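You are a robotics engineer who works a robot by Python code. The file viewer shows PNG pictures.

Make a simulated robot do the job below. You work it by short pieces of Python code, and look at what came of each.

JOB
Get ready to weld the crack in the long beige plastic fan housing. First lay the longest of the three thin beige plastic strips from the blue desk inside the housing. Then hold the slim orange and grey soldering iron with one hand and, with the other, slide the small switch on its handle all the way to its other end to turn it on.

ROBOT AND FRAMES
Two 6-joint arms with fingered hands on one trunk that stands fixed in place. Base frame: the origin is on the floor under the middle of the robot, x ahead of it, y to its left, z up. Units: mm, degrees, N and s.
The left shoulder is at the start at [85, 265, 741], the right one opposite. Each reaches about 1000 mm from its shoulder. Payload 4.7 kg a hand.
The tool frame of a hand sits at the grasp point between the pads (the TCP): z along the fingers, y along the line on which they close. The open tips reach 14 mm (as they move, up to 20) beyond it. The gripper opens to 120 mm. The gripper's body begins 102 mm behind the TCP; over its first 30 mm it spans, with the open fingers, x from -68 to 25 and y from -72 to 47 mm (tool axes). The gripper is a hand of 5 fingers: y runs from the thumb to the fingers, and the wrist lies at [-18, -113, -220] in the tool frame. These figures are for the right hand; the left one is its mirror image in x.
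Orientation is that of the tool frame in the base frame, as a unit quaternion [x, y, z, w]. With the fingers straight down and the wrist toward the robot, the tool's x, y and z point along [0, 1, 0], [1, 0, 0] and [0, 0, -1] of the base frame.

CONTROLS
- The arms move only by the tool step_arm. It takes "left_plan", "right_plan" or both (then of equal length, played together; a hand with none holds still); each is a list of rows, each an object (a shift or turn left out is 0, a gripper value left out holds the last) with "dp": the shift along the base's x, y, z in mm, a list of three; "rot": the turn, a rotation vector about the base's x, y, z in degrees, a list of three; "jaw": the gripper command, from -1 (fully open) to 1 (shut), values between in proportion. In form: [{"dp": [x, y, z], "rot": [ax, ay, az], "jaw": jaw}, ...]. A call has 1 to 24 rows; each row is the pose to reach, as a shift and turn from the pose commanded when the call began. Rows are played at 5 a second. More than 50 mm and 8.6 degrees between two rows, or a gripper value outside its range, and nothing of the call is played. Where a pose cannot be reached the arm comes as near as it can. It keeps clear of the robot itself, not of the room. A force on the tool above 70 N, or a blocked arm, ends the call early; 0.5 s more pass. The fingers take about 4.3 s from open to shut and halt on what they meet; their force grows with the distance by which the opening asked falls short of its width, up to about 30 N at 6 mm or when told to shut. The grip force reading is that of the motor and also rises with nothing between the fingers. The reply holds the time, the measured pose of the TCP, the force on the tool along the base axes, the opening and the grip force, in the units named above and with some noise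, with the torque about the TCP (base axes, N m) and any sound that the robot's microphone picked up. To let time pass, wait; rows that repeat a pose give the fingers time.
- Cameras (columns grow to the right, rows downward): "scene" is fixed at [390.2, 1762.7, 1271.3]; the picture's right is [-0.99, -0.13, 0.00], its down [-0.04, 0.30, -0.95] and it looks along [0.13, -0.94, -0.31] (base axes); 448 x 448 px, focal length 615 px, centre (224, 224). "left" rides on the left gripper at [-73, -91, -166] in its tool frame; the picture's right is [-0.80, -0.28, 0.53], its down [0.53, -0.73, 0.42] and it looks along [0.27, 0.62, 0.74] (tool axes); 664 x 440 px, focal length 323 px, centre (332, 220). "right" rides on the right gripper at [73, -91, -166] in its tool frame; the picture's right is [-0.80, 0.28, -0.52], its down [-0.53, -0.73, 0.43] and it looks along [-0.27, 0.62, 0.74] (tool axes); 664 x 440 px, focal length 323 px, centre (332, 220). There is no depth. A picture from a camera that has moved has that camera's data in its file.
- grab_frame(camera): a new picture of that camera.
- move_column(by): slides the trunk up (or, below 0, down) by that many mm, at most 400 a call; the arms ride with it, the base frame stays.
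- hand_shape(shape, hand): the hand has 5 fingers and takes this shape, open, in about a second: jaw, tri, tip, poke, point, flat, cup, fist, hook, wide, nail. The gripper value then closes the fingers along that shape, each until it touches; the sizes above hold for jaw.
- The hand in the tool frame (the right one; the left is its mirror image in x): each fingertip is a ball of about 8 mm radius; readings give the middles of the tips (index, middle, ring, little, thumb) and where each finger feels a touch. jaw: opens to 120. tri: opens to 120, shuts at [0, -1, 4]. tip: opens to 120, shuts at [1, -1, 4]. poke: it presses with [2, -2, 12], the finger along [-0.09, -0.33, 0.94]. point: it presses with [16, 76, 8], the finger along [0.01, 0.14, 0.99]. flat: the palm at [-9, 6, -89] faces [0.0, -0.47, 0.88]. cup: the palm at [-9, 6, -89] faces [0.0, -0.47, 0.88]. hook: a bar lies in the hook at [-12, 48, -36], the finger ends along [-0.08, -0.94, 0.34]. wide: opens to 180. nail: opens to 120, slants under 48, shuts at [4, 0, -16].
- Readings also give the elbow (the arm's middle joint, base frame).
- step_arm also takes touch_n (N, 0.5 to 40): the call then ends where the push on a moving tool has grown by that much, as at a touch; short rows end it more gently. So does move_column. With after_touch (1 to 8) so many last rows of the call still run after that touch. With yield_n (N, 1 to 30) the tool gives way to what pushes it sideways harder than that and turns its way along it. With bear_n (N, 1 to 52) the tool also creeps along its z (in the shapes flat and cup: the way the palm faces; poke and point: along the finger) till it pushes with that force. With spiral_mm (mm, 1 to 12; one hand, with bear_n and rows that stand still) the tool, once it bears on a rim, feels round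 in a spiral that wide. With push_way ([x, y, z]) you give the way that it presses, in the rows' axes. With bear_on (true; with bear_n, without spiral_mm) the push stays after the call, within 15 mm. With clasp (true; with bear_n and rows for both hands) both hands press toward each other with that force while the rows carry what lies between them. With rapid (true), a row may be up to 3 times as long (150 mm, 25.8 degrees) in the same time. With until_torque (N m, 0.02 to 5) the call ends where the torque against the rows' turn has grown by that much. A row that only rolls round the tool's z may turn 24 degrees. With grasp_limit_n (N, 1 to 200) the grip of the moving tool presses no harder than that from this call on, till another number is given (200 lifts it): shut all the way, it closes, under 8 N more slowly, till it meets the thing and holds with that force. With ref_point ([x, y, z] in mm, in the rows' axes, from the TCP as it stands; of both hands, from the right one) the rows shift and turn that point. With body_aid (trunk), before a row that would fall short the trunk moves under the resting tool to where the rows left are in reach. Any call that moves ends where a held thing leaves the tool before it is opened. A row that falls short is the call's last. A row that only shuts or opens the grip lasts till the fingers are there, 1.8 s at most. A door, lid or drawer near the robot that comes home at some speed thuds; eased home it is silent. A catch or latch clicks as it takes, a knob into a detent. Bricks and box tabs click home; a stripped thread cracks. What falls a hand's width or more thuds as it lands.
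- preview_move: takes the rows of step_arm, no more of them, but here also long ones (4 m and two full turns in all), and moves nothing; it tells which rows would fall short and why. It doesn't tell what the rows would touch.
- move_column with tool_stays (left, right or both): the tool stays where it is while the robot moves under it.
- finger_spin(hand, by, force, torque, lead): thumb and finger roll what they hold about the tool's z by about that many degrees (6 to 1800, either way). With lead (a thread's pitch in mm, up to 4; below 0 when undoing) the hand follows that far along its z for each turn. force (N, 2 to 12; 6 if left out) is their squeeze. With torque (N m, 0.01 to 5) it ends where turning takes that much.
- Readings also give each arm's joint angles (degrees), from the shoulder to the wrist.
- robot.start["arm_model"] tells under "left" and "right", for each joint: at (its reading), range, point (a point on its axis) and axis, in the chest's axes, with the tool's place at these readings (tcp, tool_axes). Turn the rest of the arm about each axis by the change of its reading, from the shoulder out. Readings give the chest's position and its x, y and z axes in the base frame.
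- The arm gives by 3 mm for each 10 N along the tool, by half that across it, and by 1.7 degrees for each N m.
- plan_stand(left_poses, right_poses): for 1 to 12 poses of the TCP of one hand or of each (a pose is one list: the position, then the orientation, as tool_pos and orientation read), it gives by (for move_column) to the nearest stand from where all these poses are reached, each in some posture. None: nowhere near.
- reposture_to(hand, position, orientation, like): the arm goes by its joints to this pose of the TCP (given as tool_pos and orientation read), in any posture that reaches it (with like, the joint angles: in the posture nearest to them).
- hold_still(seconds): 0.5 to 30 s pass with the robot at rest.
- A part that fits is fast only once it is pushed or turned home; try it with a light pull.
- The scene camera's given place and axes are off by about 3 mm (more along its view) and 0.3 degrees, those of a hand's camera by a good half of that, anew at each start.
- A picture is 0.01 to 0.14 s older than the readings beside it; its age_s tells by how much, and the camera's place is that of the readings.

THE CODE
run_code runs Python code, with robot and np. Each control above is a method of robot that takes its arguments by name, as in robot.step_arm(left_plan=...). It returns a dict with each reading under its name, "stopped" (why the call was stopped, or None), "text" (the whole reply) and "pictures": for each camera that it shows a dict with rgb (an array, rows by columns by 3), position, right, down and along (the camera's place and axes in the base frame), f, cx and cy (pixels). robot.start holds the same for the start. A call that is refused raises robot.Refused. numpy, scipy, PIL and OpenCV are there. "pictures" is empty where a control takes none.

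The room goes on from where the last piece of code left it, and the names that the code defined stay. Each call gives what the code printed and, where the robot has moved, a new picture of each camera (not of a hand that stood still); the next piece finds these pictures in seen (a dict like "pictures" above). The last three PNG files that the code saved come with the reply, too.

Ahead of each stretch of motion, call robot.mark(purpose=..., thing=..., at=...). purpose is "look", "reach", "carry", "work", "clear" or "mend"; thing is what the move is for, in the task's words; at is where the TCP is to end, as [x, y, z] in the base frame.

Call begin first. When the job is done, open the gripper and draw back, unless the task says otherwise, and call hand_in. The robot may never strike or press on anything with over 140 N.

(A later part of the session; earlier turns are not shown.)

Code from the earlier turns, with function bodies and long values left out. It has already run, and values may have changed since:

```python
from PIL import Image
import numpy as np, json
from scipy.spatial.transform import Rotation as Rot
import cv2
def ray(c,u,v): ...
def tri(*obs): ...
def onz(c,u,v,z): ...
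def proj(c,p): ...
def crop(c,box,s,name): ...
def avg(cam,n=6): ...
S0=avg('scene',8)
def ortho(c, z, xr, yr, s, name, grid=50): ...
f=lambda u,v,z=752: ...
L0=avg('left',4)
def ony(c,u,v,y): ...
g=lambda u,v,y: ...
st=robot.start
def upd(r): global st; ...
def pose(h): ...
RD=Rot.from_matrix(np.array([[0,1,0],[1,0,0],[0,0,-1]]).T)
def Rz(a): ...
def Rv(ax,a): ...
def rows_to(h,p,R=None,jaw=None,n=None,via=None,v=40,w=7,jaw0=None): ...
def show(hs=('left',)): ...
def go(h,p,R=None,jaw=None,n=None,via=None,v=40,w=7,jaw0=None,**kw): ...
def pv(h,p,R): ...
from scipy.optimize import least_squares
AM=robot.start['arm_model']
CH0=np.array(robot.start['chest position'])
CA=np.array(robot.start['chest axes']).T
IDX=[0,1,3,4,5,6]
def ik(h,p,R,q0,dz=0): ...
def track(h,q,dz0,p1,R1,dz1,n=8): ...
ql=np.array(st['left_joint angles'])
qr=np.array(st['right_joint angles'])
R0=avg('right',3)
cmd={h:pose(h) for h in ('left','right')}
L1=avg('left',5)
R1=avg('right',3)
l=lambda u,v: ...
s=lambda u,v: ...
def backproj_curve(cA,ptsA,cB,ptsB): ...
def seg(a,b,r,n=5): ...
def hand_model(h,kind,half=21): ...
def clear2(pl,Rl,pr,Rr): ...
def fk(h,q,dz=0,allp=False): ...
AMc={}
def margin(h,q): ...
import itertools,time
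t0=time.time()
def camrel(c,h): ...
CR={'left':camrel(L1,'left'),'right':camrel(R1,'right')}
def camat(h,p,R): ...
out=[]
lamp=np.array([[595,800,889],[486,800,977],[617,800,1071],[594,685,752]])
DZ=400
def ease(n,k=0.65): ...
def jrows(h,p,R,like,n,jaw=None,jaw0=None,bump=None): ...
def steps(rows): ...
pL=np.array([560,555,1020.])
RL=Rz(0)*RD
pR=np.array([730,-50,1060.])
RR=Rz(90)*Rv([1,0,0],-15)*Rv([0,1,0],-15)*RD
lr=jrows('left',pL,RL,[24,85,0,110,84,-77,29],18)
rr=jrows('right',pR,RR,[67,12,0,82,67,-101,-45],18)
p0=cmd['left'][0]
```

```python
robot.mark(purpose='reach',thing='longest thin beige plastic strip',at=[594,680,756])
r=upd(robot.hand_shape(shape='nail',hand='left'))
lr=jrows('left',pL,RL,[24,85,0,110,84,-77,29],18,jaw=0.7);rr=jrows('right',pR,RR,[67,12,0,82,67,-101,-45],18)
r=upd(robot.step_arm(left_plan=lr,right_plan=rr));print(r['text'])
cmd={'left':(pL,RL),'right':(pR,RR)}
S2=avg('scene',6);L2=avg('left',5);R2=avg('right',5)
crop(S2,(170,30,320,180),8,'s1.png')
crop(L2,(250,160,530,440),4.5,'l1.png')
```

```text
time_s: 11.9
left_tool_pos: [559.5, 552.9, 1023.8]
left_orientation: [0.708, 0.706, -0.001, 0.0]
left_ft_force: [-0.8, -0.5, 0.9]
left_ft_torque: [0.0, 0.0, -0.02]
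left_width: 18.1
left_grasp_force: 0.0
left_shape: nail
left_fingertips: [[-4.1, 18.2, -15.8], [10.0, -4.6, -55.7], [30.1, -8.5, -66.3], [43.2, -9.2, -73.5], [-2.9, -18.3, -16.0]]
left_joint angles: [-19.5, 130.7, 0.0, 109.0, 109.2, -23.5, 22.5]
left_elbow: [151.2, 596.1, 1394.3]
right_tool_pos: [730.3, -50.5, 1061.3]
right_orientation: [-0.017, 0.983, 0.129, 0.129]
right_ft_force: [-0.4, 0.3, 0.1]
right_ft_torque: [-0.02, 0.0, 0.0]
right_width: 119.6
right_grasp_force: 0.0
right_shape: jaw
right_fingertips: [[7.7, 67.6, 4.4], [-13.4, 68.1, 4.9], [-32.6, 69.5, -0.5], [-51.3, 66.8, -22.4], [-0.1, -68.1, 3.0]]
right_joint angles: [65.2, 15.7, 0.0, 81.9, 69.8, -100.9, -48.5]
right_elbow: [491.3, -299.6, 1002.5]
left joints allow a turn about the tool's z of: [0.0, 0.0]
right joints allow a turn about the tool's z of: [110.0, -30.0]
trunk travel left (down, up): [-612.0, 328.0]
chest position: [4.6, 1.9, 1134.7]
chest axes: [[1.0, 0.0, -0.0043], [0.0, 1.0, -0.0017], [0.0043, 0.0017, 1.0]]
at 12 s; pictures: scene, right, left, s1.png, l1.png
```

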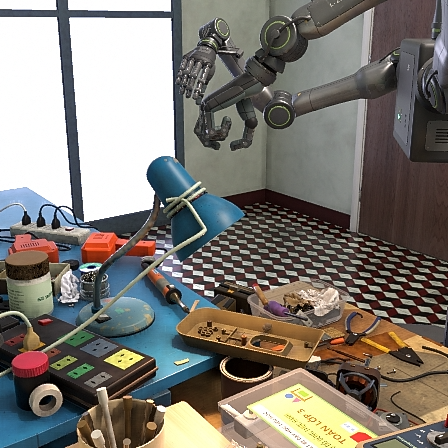

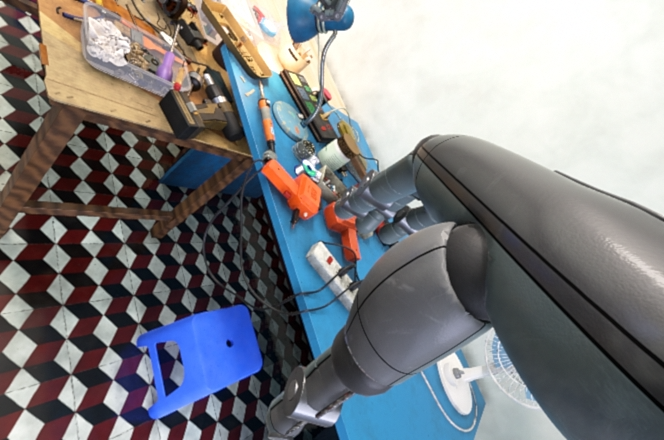

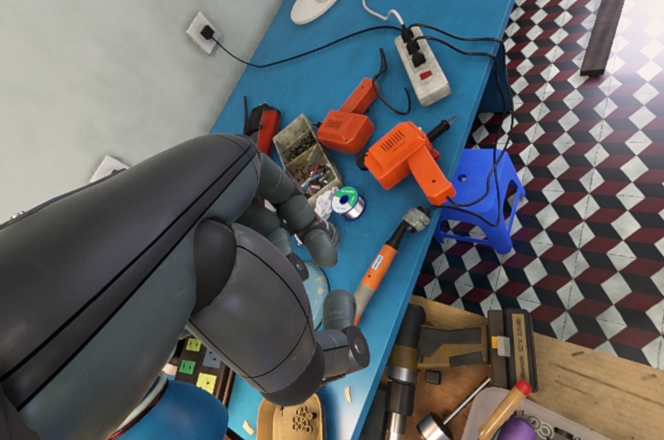

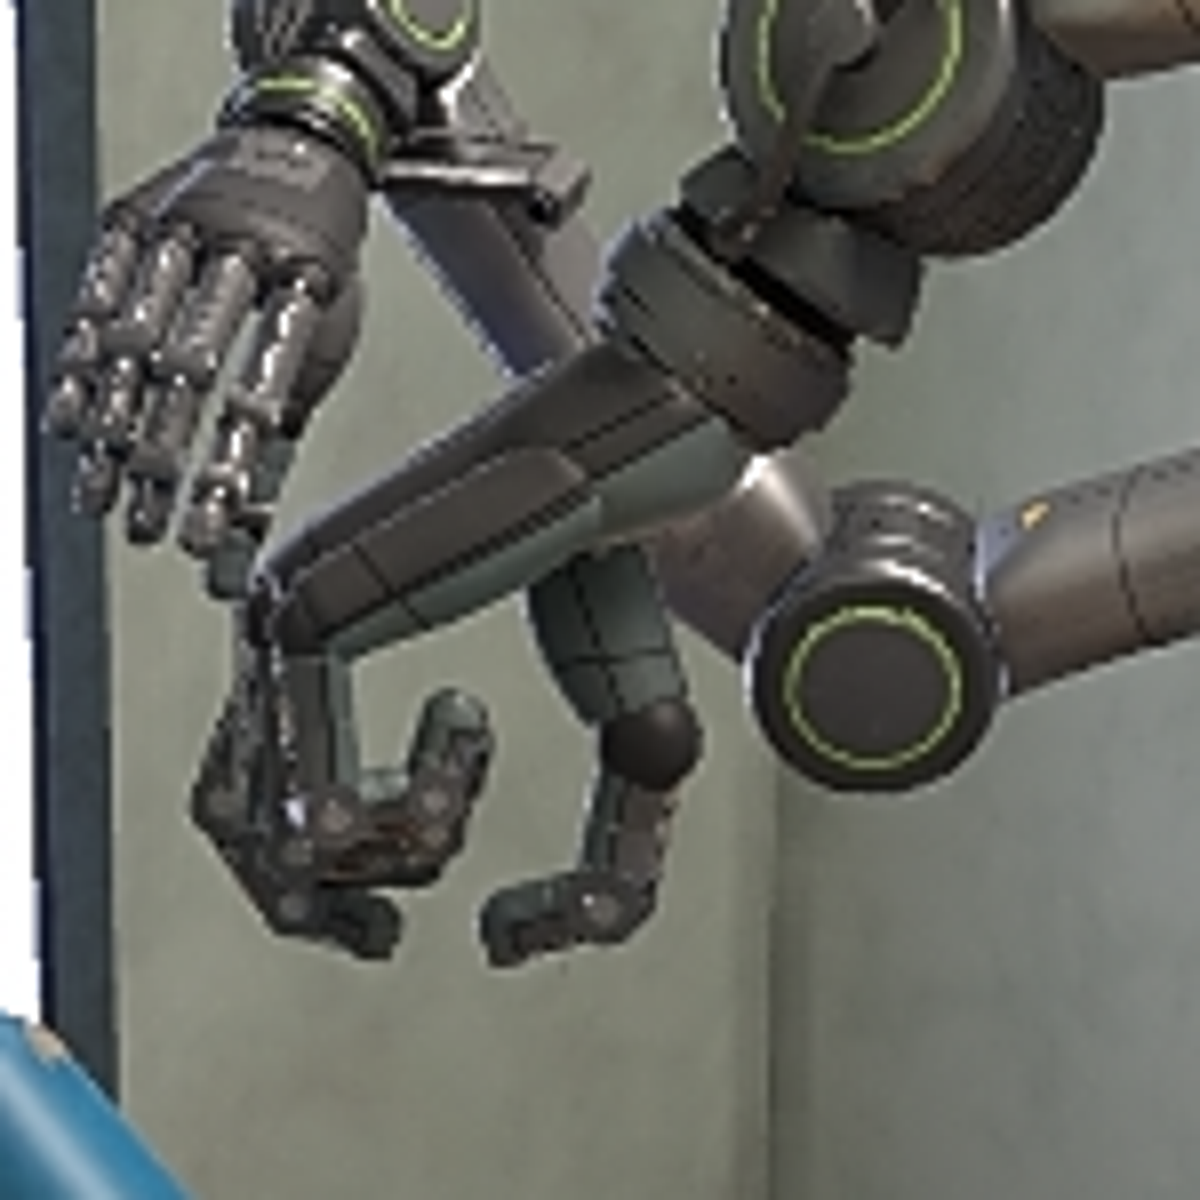

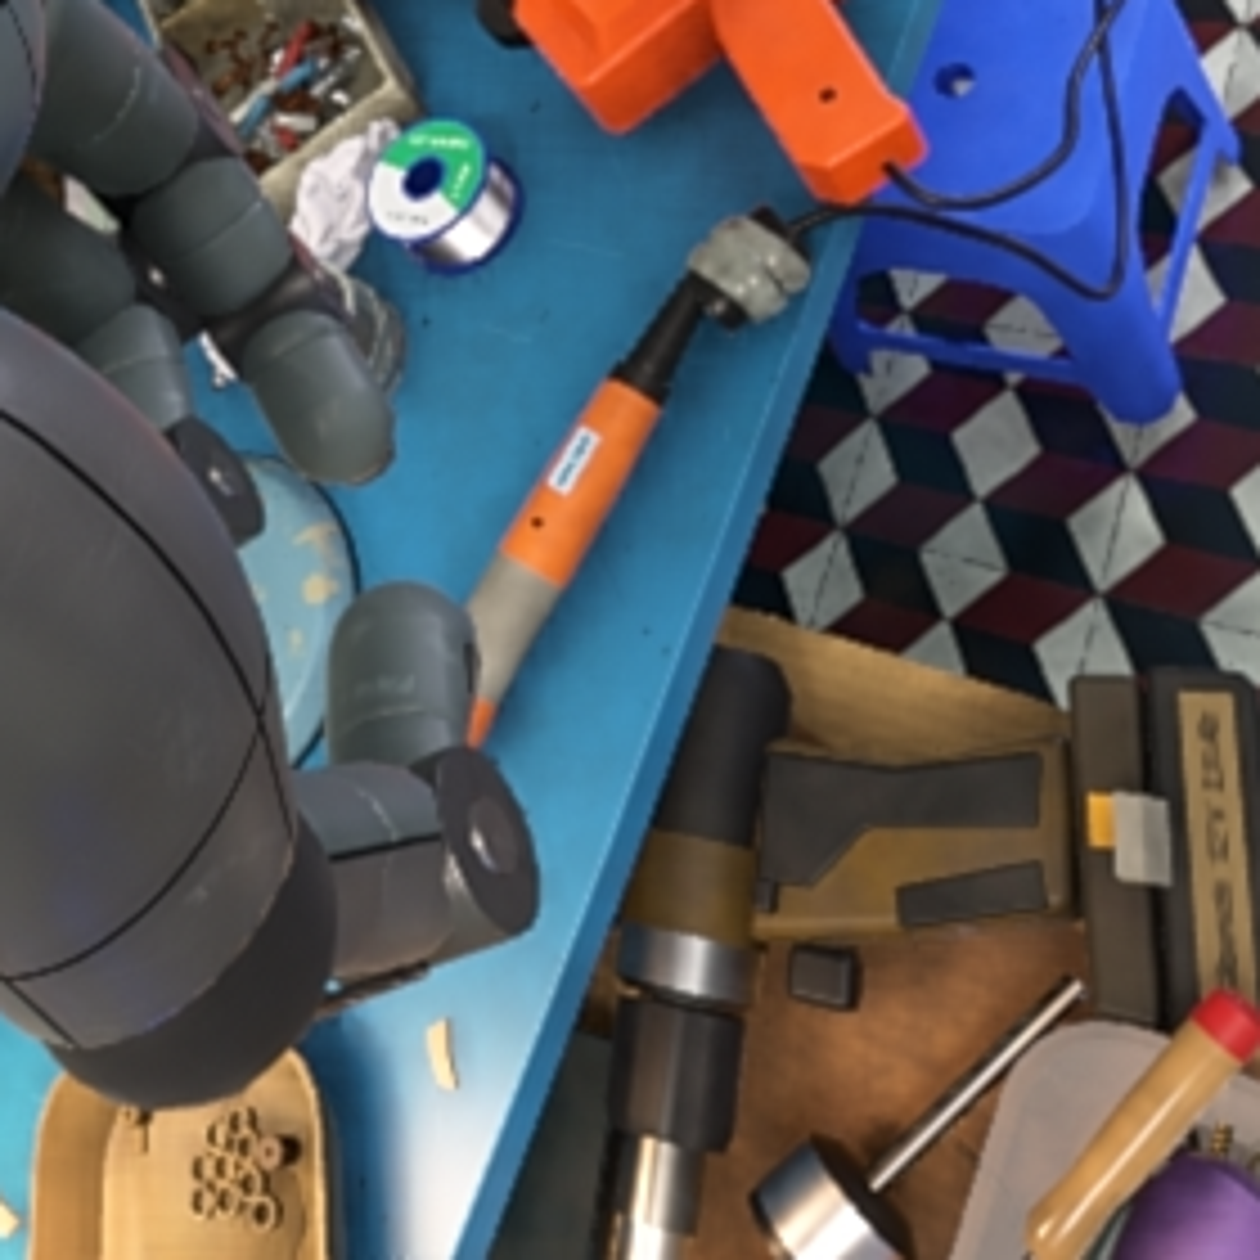

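```python
crop(R2,(220,0,370,170),8,'r1.png')
crop(L2,(90,340,340,440),5,'l1.png')
crop(S2,(130,145,260,275),9,'s1.png')
p_,R_=pose('left')
for nm,(u,v) in dict(tip=(372,925),dip=(293,905),pip=(225,800),nail=(392,957),ttip=(512,925),tnail=(490,963),tip2=(600,905),back=(192,805),dipback=(268,920),dipbot=(300,938)).items():
    print(nm,R_.inv().apply(ony(S2,170+u/8,30+v/8,549)-p_).round(1))
```

```text
tip [ -3.9   9.9 -19.6]
dip [ -3.8  30.  -24.2]
pip [ -3.8  46.9 -50.3]
nail [ -3.9   4.9 -11.6]
ttip [ -4.  -25.5 -20.5]
tnail [ -4.  -20.  -10.7]
tip2 [ -4.1 -47.6 -25.9]
back [ -3.8  55.3 -48.9]
dipback [ -3.8  36.4 -20.2]
dipbot [ -3.8  28.3 -15.8]
at 12 s; pictures: r1.png, l1.png, s1.png
```

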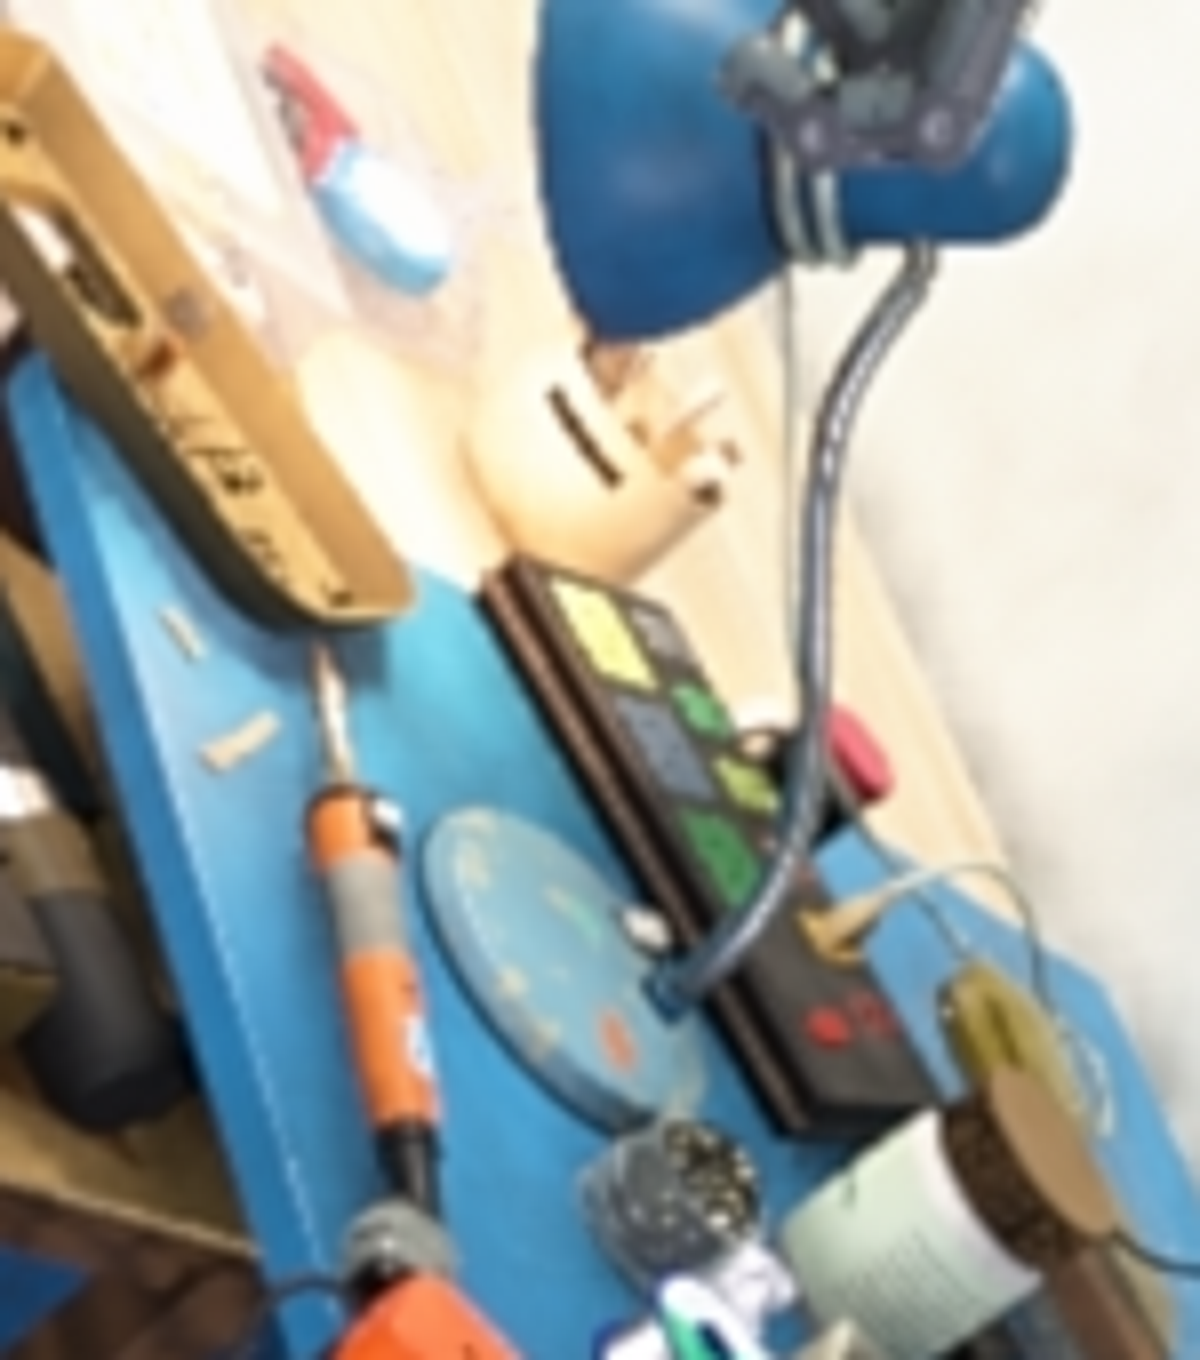

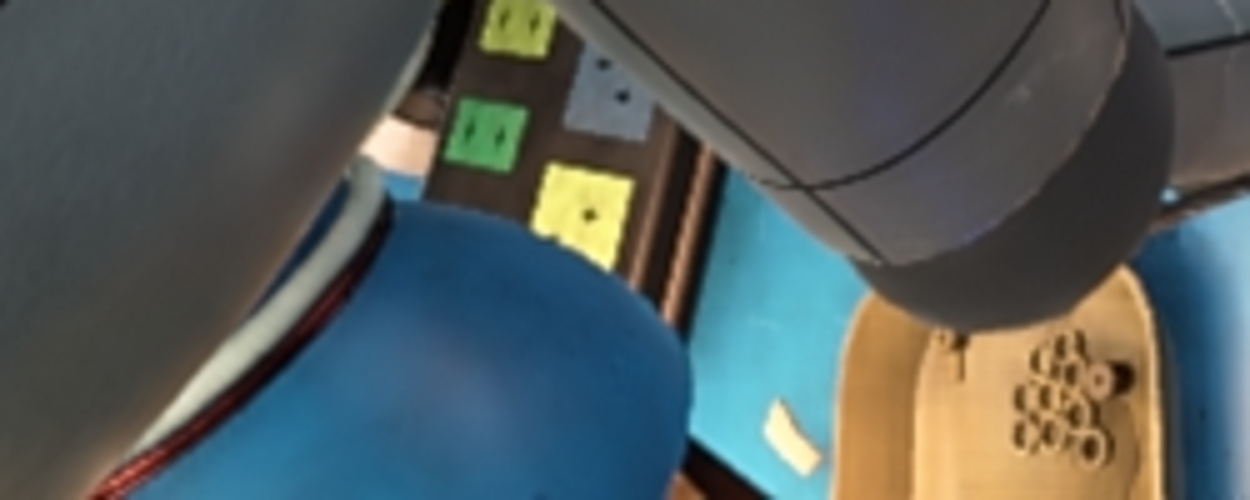

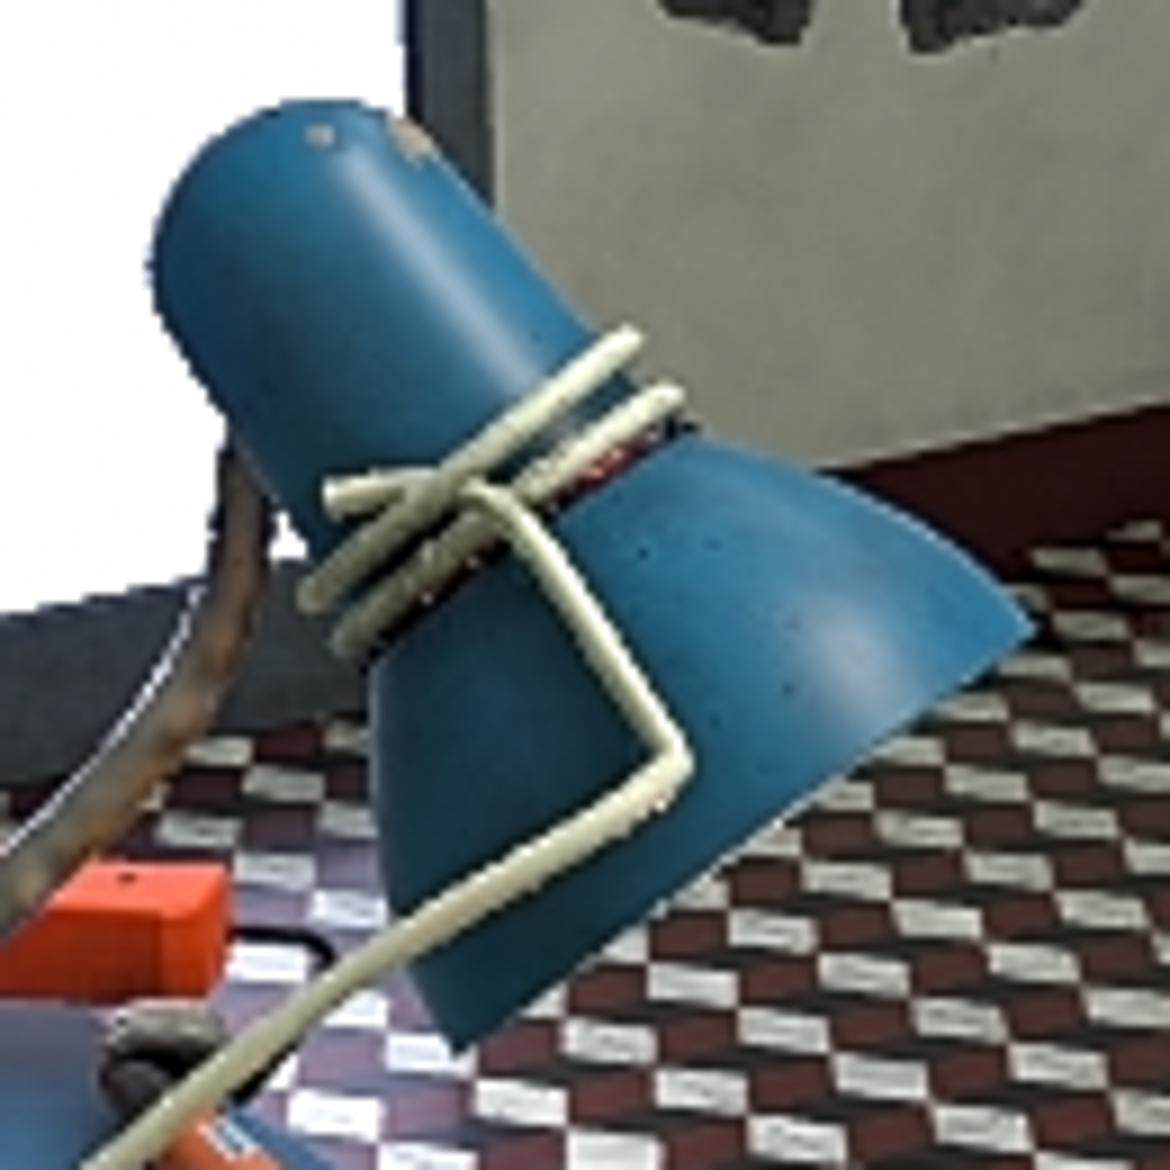

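```python
views={'S':(S2,'scene'),'L0':(L0,'left'),'L1':(L1,'left'),'L2':(L2,'left'),'R0':(R0,'right'),'R1':(R1,'right'),'R2':(R2,'right')}
sift=cv2.SIFT_create(contrastThreshold=0.02)
def feats(c):
    g=cv2.resize(cv2.cvtColor(c['rgb'],cv2.COLOR_RGB2GRAY),None,fx=2,fy=2,interpolation=cv2.INTER_CUBIC)
    k,d=sift.detectAndCompute(g,None);return (np.array([x.pt for x in k])+0.25)/2,d
FT={}
def match(a,b,zmin=500):
    for n in (a,b):
        if n not in FT:FT[n]=feats(views[n][0])
    ms=cv2.BFMatcher().knnMatch(FT[a][1],FT[b][1],k=2);o=[]
    for m,n in ms:
        if m.distance<0.7*n.distance:
            ua,ub=FT[a][0][m.queryIdx],FT[b][0][m.trainIdx]
            if np.linalg.norm(ua-ub)<3:continue
            p,e=tri((views[a][0],*ua),(views[b][0],*ub))
            if e[0]<4 and zmin<p[2]<900:o.append({a:tuple(ua),b:tuple(ub)})
    return o
tracks=[]
for a,b in [('L0','L1'),('L0','L2'),('L1','L2'),('R0','R1'),('L1','R1'),('L2','R1'),('L2','R0')]:
    m=match(a,b);print(a,b,len(m));tracks+=m
c=lambda x0,y0,s:(lambda u,v:(x0+u/s,y0+v/s))
l1=c(280,180,6);s14=c(130,245,14);l2=c(250,160,4.5);r2=c(220,0,8);s9=c(130,145,9);l2b=c(90,340,5);s6=c(110,220,6);s3=c(0,0,3)
man={'screw':{'L1':l1(538,541),'S':s14(402,426),'L2':l2(537,522),'R2':r2(409,993)},
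'label':{'L1':l1(568,493),'S':s14(350,368),'L2':l2(574,460),'R2':r2(420,1050)},
'gunhole':{'L1':l1(767,208),'S':s9(127,878),'L2':l2(828,95),'L0':(280+197/5,526/5)},
'stripend':{'L1':l1(535,813),'S':s14(940,772),'R2':r2(207,760)},
'stripend2':{'L1':l1(418,866),'R2':r2(275,722)},
'small':{'L1':l1(464,945),'L2':l2(440,1054),'R2':r2(183,634)},
'knob':{'L1':l1(440,695),'S':s14(587,572),'R2':r2(393,815)},
'spool':{'L1':l1(446,255),'L2':l2(424,180),'S':(60+187/6,140+765/6)},
'stripB':{'L2':l2b(790,438),'S':s6(430,852)},
'post':{'L2':l2(268,1152),'S':s6(597,607)},
'yellow':{'L2':l2b(589,215),'S':s6(126,833)},
'stoolhole':{'L1':l1(958,108),'L2':l2(954,79),'L0':(280+628/5,703/5),'R0':(519/4,744/4)}}
p_,R_=pose('left');ft=np.array(st['left_fingertips'])
known=[('S',(170+374/8,30+927/8),R_.apply(ft[0])+p_),('S',(170+512/8,30+925/8),R_.apply(ft[4])+p_),
       ('L2',l2(337,425),R_.apply(ft[0])+p_),('L2',l2(403,652),R_.apply(ft[4])+p_)]
for v,uv,p in known:print(v,uv,proj(views[v][0],p))
def corr(c,x):
    M=np.array([c['right'],c['down'],c['along']]).T;M2=M@Rot.from_rotvec(x[3:],degrees=True).as_matrix()
    d=dict(c);d.update(position=c['position']+M@x[:3],right=M2[:,0],down=M2[:,1],along=M2[:,2]);return d
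def tri2(obs):
    A=np.zeros((3,3));b=np.zeros(3);rs=[ray(*o) for o in obs];w=np.ones(len(rs))
    for it in range(2):
        A[:]=0;b[:]=0
        for (o,d),ww in zip(rs,w):M=(np.eye(3)-np.outer(d,d))*ww;A+=M;b+=M@o
        p=np.linalg.solve(A,b);w=[(ob[0]['f']/np.linalg.norm(p-o))**2 for (o,d),ob in zip(rs,obs)]
    return p
CI={'scene':0,'left':6,'right':12}
def ba():
    def res(x):
        V={n:corr(c,x[CI[k]:CI[k]+6]) for n,(c,k) in views.items()};r=[]
        for t in tracks+list(man.values()):
            p=tri2([(V[n],*uv) for n,uv in t.items()])
            for n,uv in t.items():r+=list((proj(V[n],p)-uv)/0.5)
        for n,uv,p in known:r+=list((proj(V[n],p)-uv)/(0.6 if n[0]=='S' else 1.5))
        return np.r_[r,x/np.array([3,3,5,.3,.3,.3]+[1.7,1.7,2.5,.2,.2,.2]*2)]
    s=least_squares(res,np.zeros(18),loss='soft_l1',diff_step=None,max_nfev=15);print(s.x.round(2).reshape(3,6),np.median(abs(s.fun)));return s.x
X=ba()
C=lambda c,k:corr(c,X[CI[k]:CI[k]+6])
V={n:C(c,k) for n,(c,k) in views.items()}
for k,t in man.items():
    p=tri2([(V[n],*uv) for n,uv in t.items()]);print(k,p.round(1),{n:(proj(V[n],p)-uv).round(1).tolist() for n,uv in t.items()})
for v,uv,p in known:print(v,(proj(V[v],p)-uv).round(1))
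```

```text
L0 L1 49
L0 L2 34
L1 L2 104
R0 R1 8
L1 R1 8
L2 R1 1
L2 R0 0
S (216.75, 145.875) [212.44865214 147.3407223 ]
S (234.0, 145.625) [230.34016743 147.79297752]
L2 (324.8888888888889, 254.44444444444446) [320.57431972 252.7345861 ]
L2 (339.55555555555554, 304.8888888888889) [336.07707728 307.48539578]
[[-7.55 -0.77  0.52 -0.19 -0.    0.05]
 [-1.86  0.97 -2.35  0.36 -0.06 -0.02]
 [-1.04 -0.28  0.48  0.06 -0.2   0.34]] 0.14921491623891825
screw [690.8 607.  775. ] {'L1': [0.1, -0.1], 'S': [0.2, 0.1], 'L2': [-0.1, -0.0], 'R2': [0.1, 0.1]}
label [703.7 586.7 774.9] {'L1': [-0.0, -0.2], 'S': [0.2, 0.2], 'L2': [-0.0, -0.1], 'R2': [-0.0, -0.2]}
gunhole [761.9 454.6 790.6] {'L1': [0.1, -0.1], 'S': [-0.1, -0.1], 'L2': [0.1, -0.1], 'L0': [-0.1, 0.2]}
stripend [599.6 661.5 749.4] {'L1': [-0.3, -0.4], 'S': [0.6, 0.1], 'R2': [0.3, 0.4]}
stripend2 [602.7 717.7 750.3] {'L1': [-0.1, -0.2], 'R2': [-0.2, -0.1]}
small [564.4 709.1 750.6] {'L1': [-0.0, -0.2], 'L2': [0.0, 0.2], 'R2': [0.1, 0.1]}
knob [649.2 670.5 781.9] {'L1': [-0.3, -0.1], 'S': [-0.0, -0.1], 'R2': [-0.5, 0.1]}
spool [841.3 593.4 779.2] {'L1': [-0.2, 0.1], 'L2': [0.0, -0.1], 'S': [0.1, 0.1]}
stripB [584.8 895.1 748.2] {'L2': [-0.0, -0.1], 'S': [0.1, 0.0]}
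post [558.6 770.4 760.9] {'L2': [0.0, 0.1], 'S': [-0.0, -0.0]}
yellow [660.4 941.4 777.9] {'L2': [2.0, 4.8], 'S': [-3.2, -1.6]}
stoolhole [1081.   346.9  292.7] {'L1': [0.2, -0.0], 'L2': [0.1, 0.1], 'L0': [-0.3, -0.0], 'R0': [0.1, 0.1]}
S [-0.6 -0.3]
S [0.1 0.4]
L2 [-0.9 -1.6]
L2 [0.2 1.8]
at 12 s; pictures: none, as the robot has not moved
```

```python
man.pop('yellow')
rim={'S':[s9(455,1055),s9(1035,630),s9(740,838),s9(600,942),s9(880,735)],'R2':[r2(541,0),r2(535,100),r2(540,200),r2(560,290),r2(585,340)],'L2':[l2b(690,400),l2b(683,460),l2b(668,500)]}
def circ(x,n=720):
    a=np.array([x[3],x[4],1.]);a/=np.linalg.norm(a);e1=np.cross(a,[0,1,0]);e1/=np.linalg.norm(e1);e2=np.cross(a,e1)
    t=np.linspace(0,2*np.pi,n);return x[:3]+x[5]*(np.outer(np.cos(t),e1)+np.outer(np.sin(t),e2)),a
top=tri2([(V['S'],*s9(315,262)),(V['R2'],*r2(965,135))]);print('top ball',top)
def res(x):
    P_,a=circ(x);r=[]
    for n,pts in rim.items():
        uv=proj(V[n],P_)
        for q in pts:r.append(np.linalg.norm(uv-q,axis=1).min())
    return np.r_[r,np.cross(top-x[:3],a)/3]
s_=least_squares(res,[545,810,935,0.55,-0.1,72],x_scale=[1,1,1,.01,.01,1]);print(s_.x.round(2),s_.fun.round(1))
LX=s_.x;_,la=circ(LX);Lh=(top-LX[:3])@la;print(la,Lh)
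prof=[(0,LX[5]),(10,LX[5]-2),(20,LX[5]-5),(30,LX[5]-11),(40,LX[5]-19),(50,LX[5]-28),(58,41),(70,40),(80,40),(90,34),(105,33),(Lh,31),(Lh+15,26),(Lh+27,12)]
LAMP=np.vstack([circ(np.r_[LX[:3]+la*h,LX[3:5],r],60)[0] for h,r in prof])
print(LAMP.min(0),LAMP.max(0),LAMP[LAMP[:,1].argmin()],LAMP[LAMP[:,2].argmin()])
def nail_model():
    S=[]
    for x in (-10,10,30,50): S+=seg((x,33,-98),(x,-60,-148),17,7)
    S+=seg((18,-75,-168),(18,-113,-220),36,3)+[(-73,-91,-166,25)]
    S+=seg((-4,18,-16),(-4,38,-21),9,4)+seg((-4,38,-21),(-6,55,-47),9,5)+seg((-6,55,-47),(-10,35,-98),10,5)
    for x in (12,33,55): S+=seg((x,35,-98),(x,36,-40),10,4)+seg((x,36,-40),(x,3,-36),10,4)
    S+=seg((-3,-18,-16),(-3,-42,-22),10,4)+seg((-3,-46,-24),(-3,-54,-62),12,4)+seg((-3,-54,-62),(-3,-38,-115),18,4)
    return np.array(S,float)
HN=nail_model()
def arm_spheres(h,q):
    pts=fk(h,q,DZ,True)
    return np.array(seg(pts[3],pts[4],55,4)+seg(pts[4],pts[5],48,8))
def lampclear(p,R,H,q):
    S=np.vstack([np.c_[R.apply(H[:,:3])+p,H[:,3]],arm_spheres('left',q)])
    D=np.linalg.norm(S[:,None,:3]-LAMP[None],axis=2).min(1)-S[:,3];i=D.argmin()
    return round(float(D.min()),1),(H[i,:3].round().tolist() if i<len(H) else 'arm')
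for yaw in (10,0,-15,-25,-33):
    p=np.array([600,671,741.]);R=Rz(yaw)*RD
    for q0 in ([10,63,0,81,66,-58,-6],[-55,140,0,81,150,-10,-6]):
        q,e=ik('left',p,R,q0,DZ);print(yaw,q.round(),round(e,1),lampclear(p,R,HN,q))
def overlay(c,pts,box,s,name,col=(255,0,0),rad=None):
    im=np.array(Image.fromarray(c['rgb']).crop(box).resize((int((box[2]-box[0])*s),int((box[3]-box[1])*s)),Image.BICUBIC))
    pts=np.array(pts);uv=(proj(c,pts[:,:3])-box[:2])*s
    for i,(u,v) in enumerate(uv):
        r=1 if pts.shape[1]==3 else int(pts[i,3]*c['f']*s/((pts[i,:3]-c['position'])@c['along']))
        cv2.circle(im,(int(u),int(v)),max(r,1),col,1)
    Image.fromarray(im).save(name)
p_,R_=pose('left')
overlay(V['S'],np.vstack([np.c_[LAMP,np.zeros(len(LAMP))],np.c_[R_.apply(HN[:,:3])+p_,HN[:,3]],arm_spheres('left',st['left_joint angles'])]),(130,0,400,280),4.5,'s1.png')
```

```text
top ball [ 623.64027811  801.77687851 1038.11929571]
[ 5.4360e+02  8.2317e+02  9.3851e+02  8.0000e-01 -2.1000e-01  6.5990e+01] [ 0.1  0.1  0.1  0.1  0.1  0.5  0.6  0.3  0.1  0.1  1.2  0.6  0.9 -0.1
 -0.1  0.1]
[ 0.61696062 -0.162285    0.77007997] 129.55527561834276
[491.68199198 758.07416709 896.44674554] [ 653.24198066  888.26468619 1066.72782011] [538.2818835  758.07416709 929.05945157] [593.38659354 812.81147634 896.44674554]
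10 [ 10.  61.   0.  86.  54. -61.  10.] 0.0 (44.5, [50.0, -44.0, -140.0])
10 [-66. 147.   0.  96. 126.  16.  20.] 87.7 (44.5, [50.0, -44.0, -140.0])
0 [ 11.  61.   0.  82.  63. -59.  -5.] 0.0 (33.7, 'arm')
0 [-66. 147.   0.  95. 109.  17.  29.] 92.0 (34.0, [50.0, -60.0, -148.0])
-15 [ 13.  62.   0.  75.  76. -62. -28.] 0.0 (4.6, 'arm')
-15 [-66. 146.   0.  92.  84.  21.  39.] 101.3 (12.5, [18.0, -94.0, -194.0])
-25 [ 16.  61.   0.  70.  82. -66. -42.] 0.0 (-14.5, 'arm')
-25 [-66. 145.   0.  91.  72.  25.  42.] 108.6 (-3.3, [18.0, -94.0, -194.0])
-33 [ 19.  60.   0.  65.  86. -71. -53.] 0.0 (-28.6, 'arm')
-33 [-66. 145.   0.  90.  63.  28.  43.] 115.0 (-16.5, [18.0, -113.0, -220.0])
at 12 s; pictures: s1.png
```

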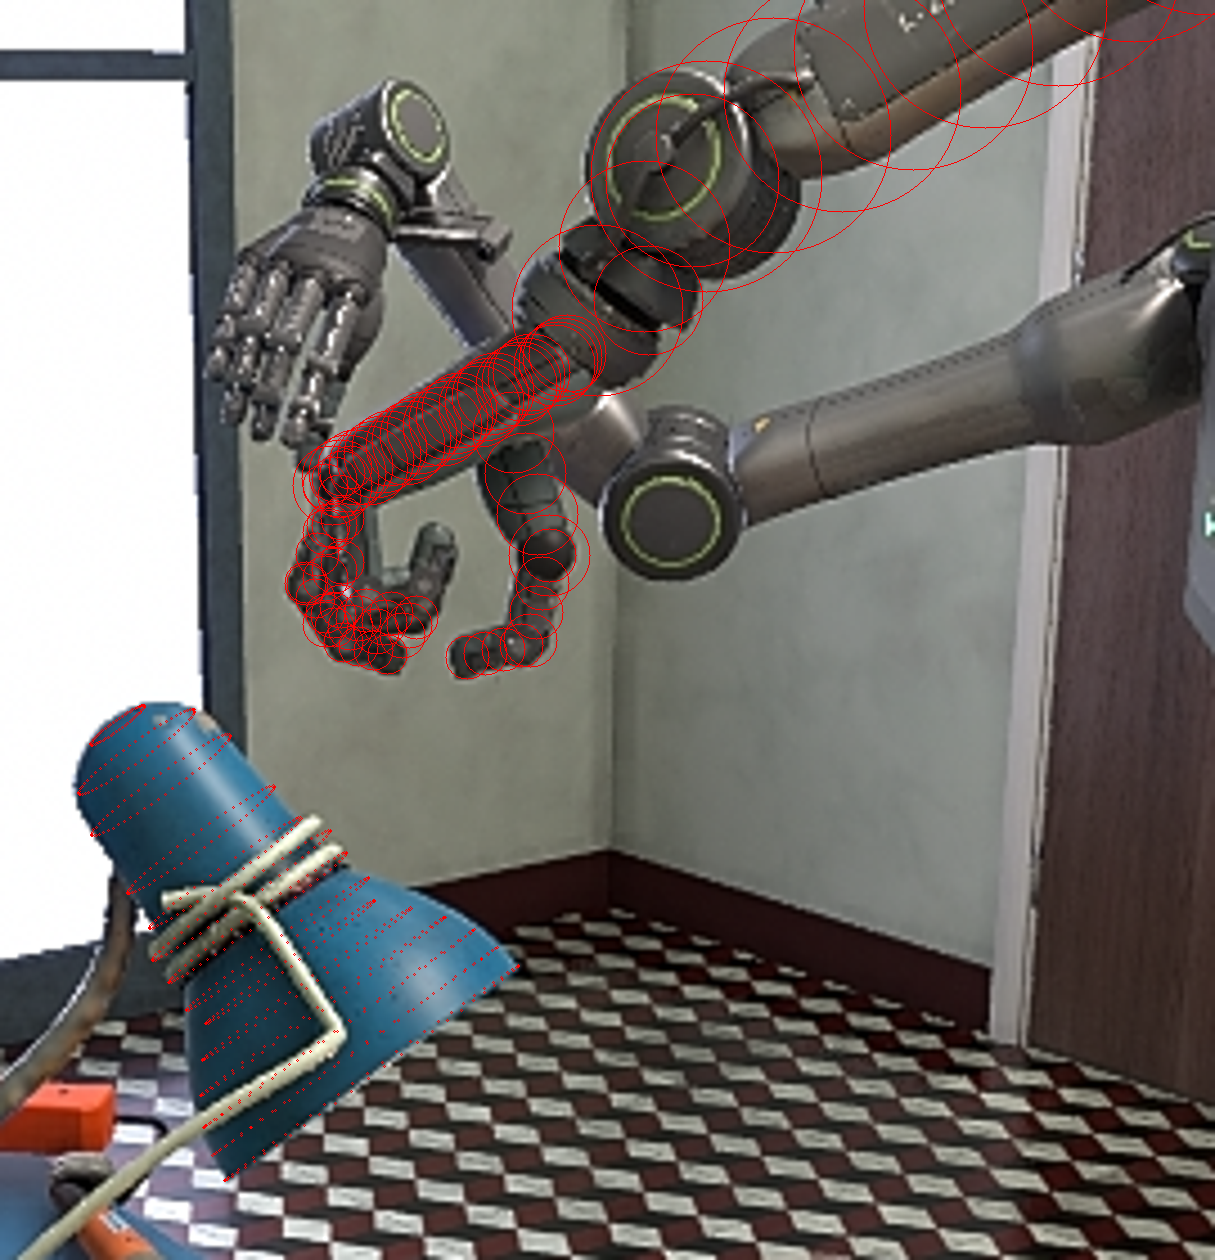

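```python
ortho(V['S'],752,(340,640),(700,950),4,'o1.png',grid=25)
ortho(V['L2'],752,(340,640),(700,950),4,'o2.png',grid=25)
ortho(V['L0'],752,(340,640),(700,950),4,'o3.png',grid=25)
im=Image.new('RGB',(2000,1200));a=Image.open('o3.png');a.paste(Image.open('o2.png').crop((0,0,1000,400)),(0,0));im.paste(Image.open('o1.png'),(0,0));im.paste(a,(1000,0));im.save('o.png')
ortho(V['L1'],763,(570,770),(480,780),5,'i1.png',grid=25)
ortho(V['L2'],763,(570,770),(480,780),5,'i2.png',grid=25)
```

```text
at 12 s; pictures: o.png, i1.png, i2.png
```

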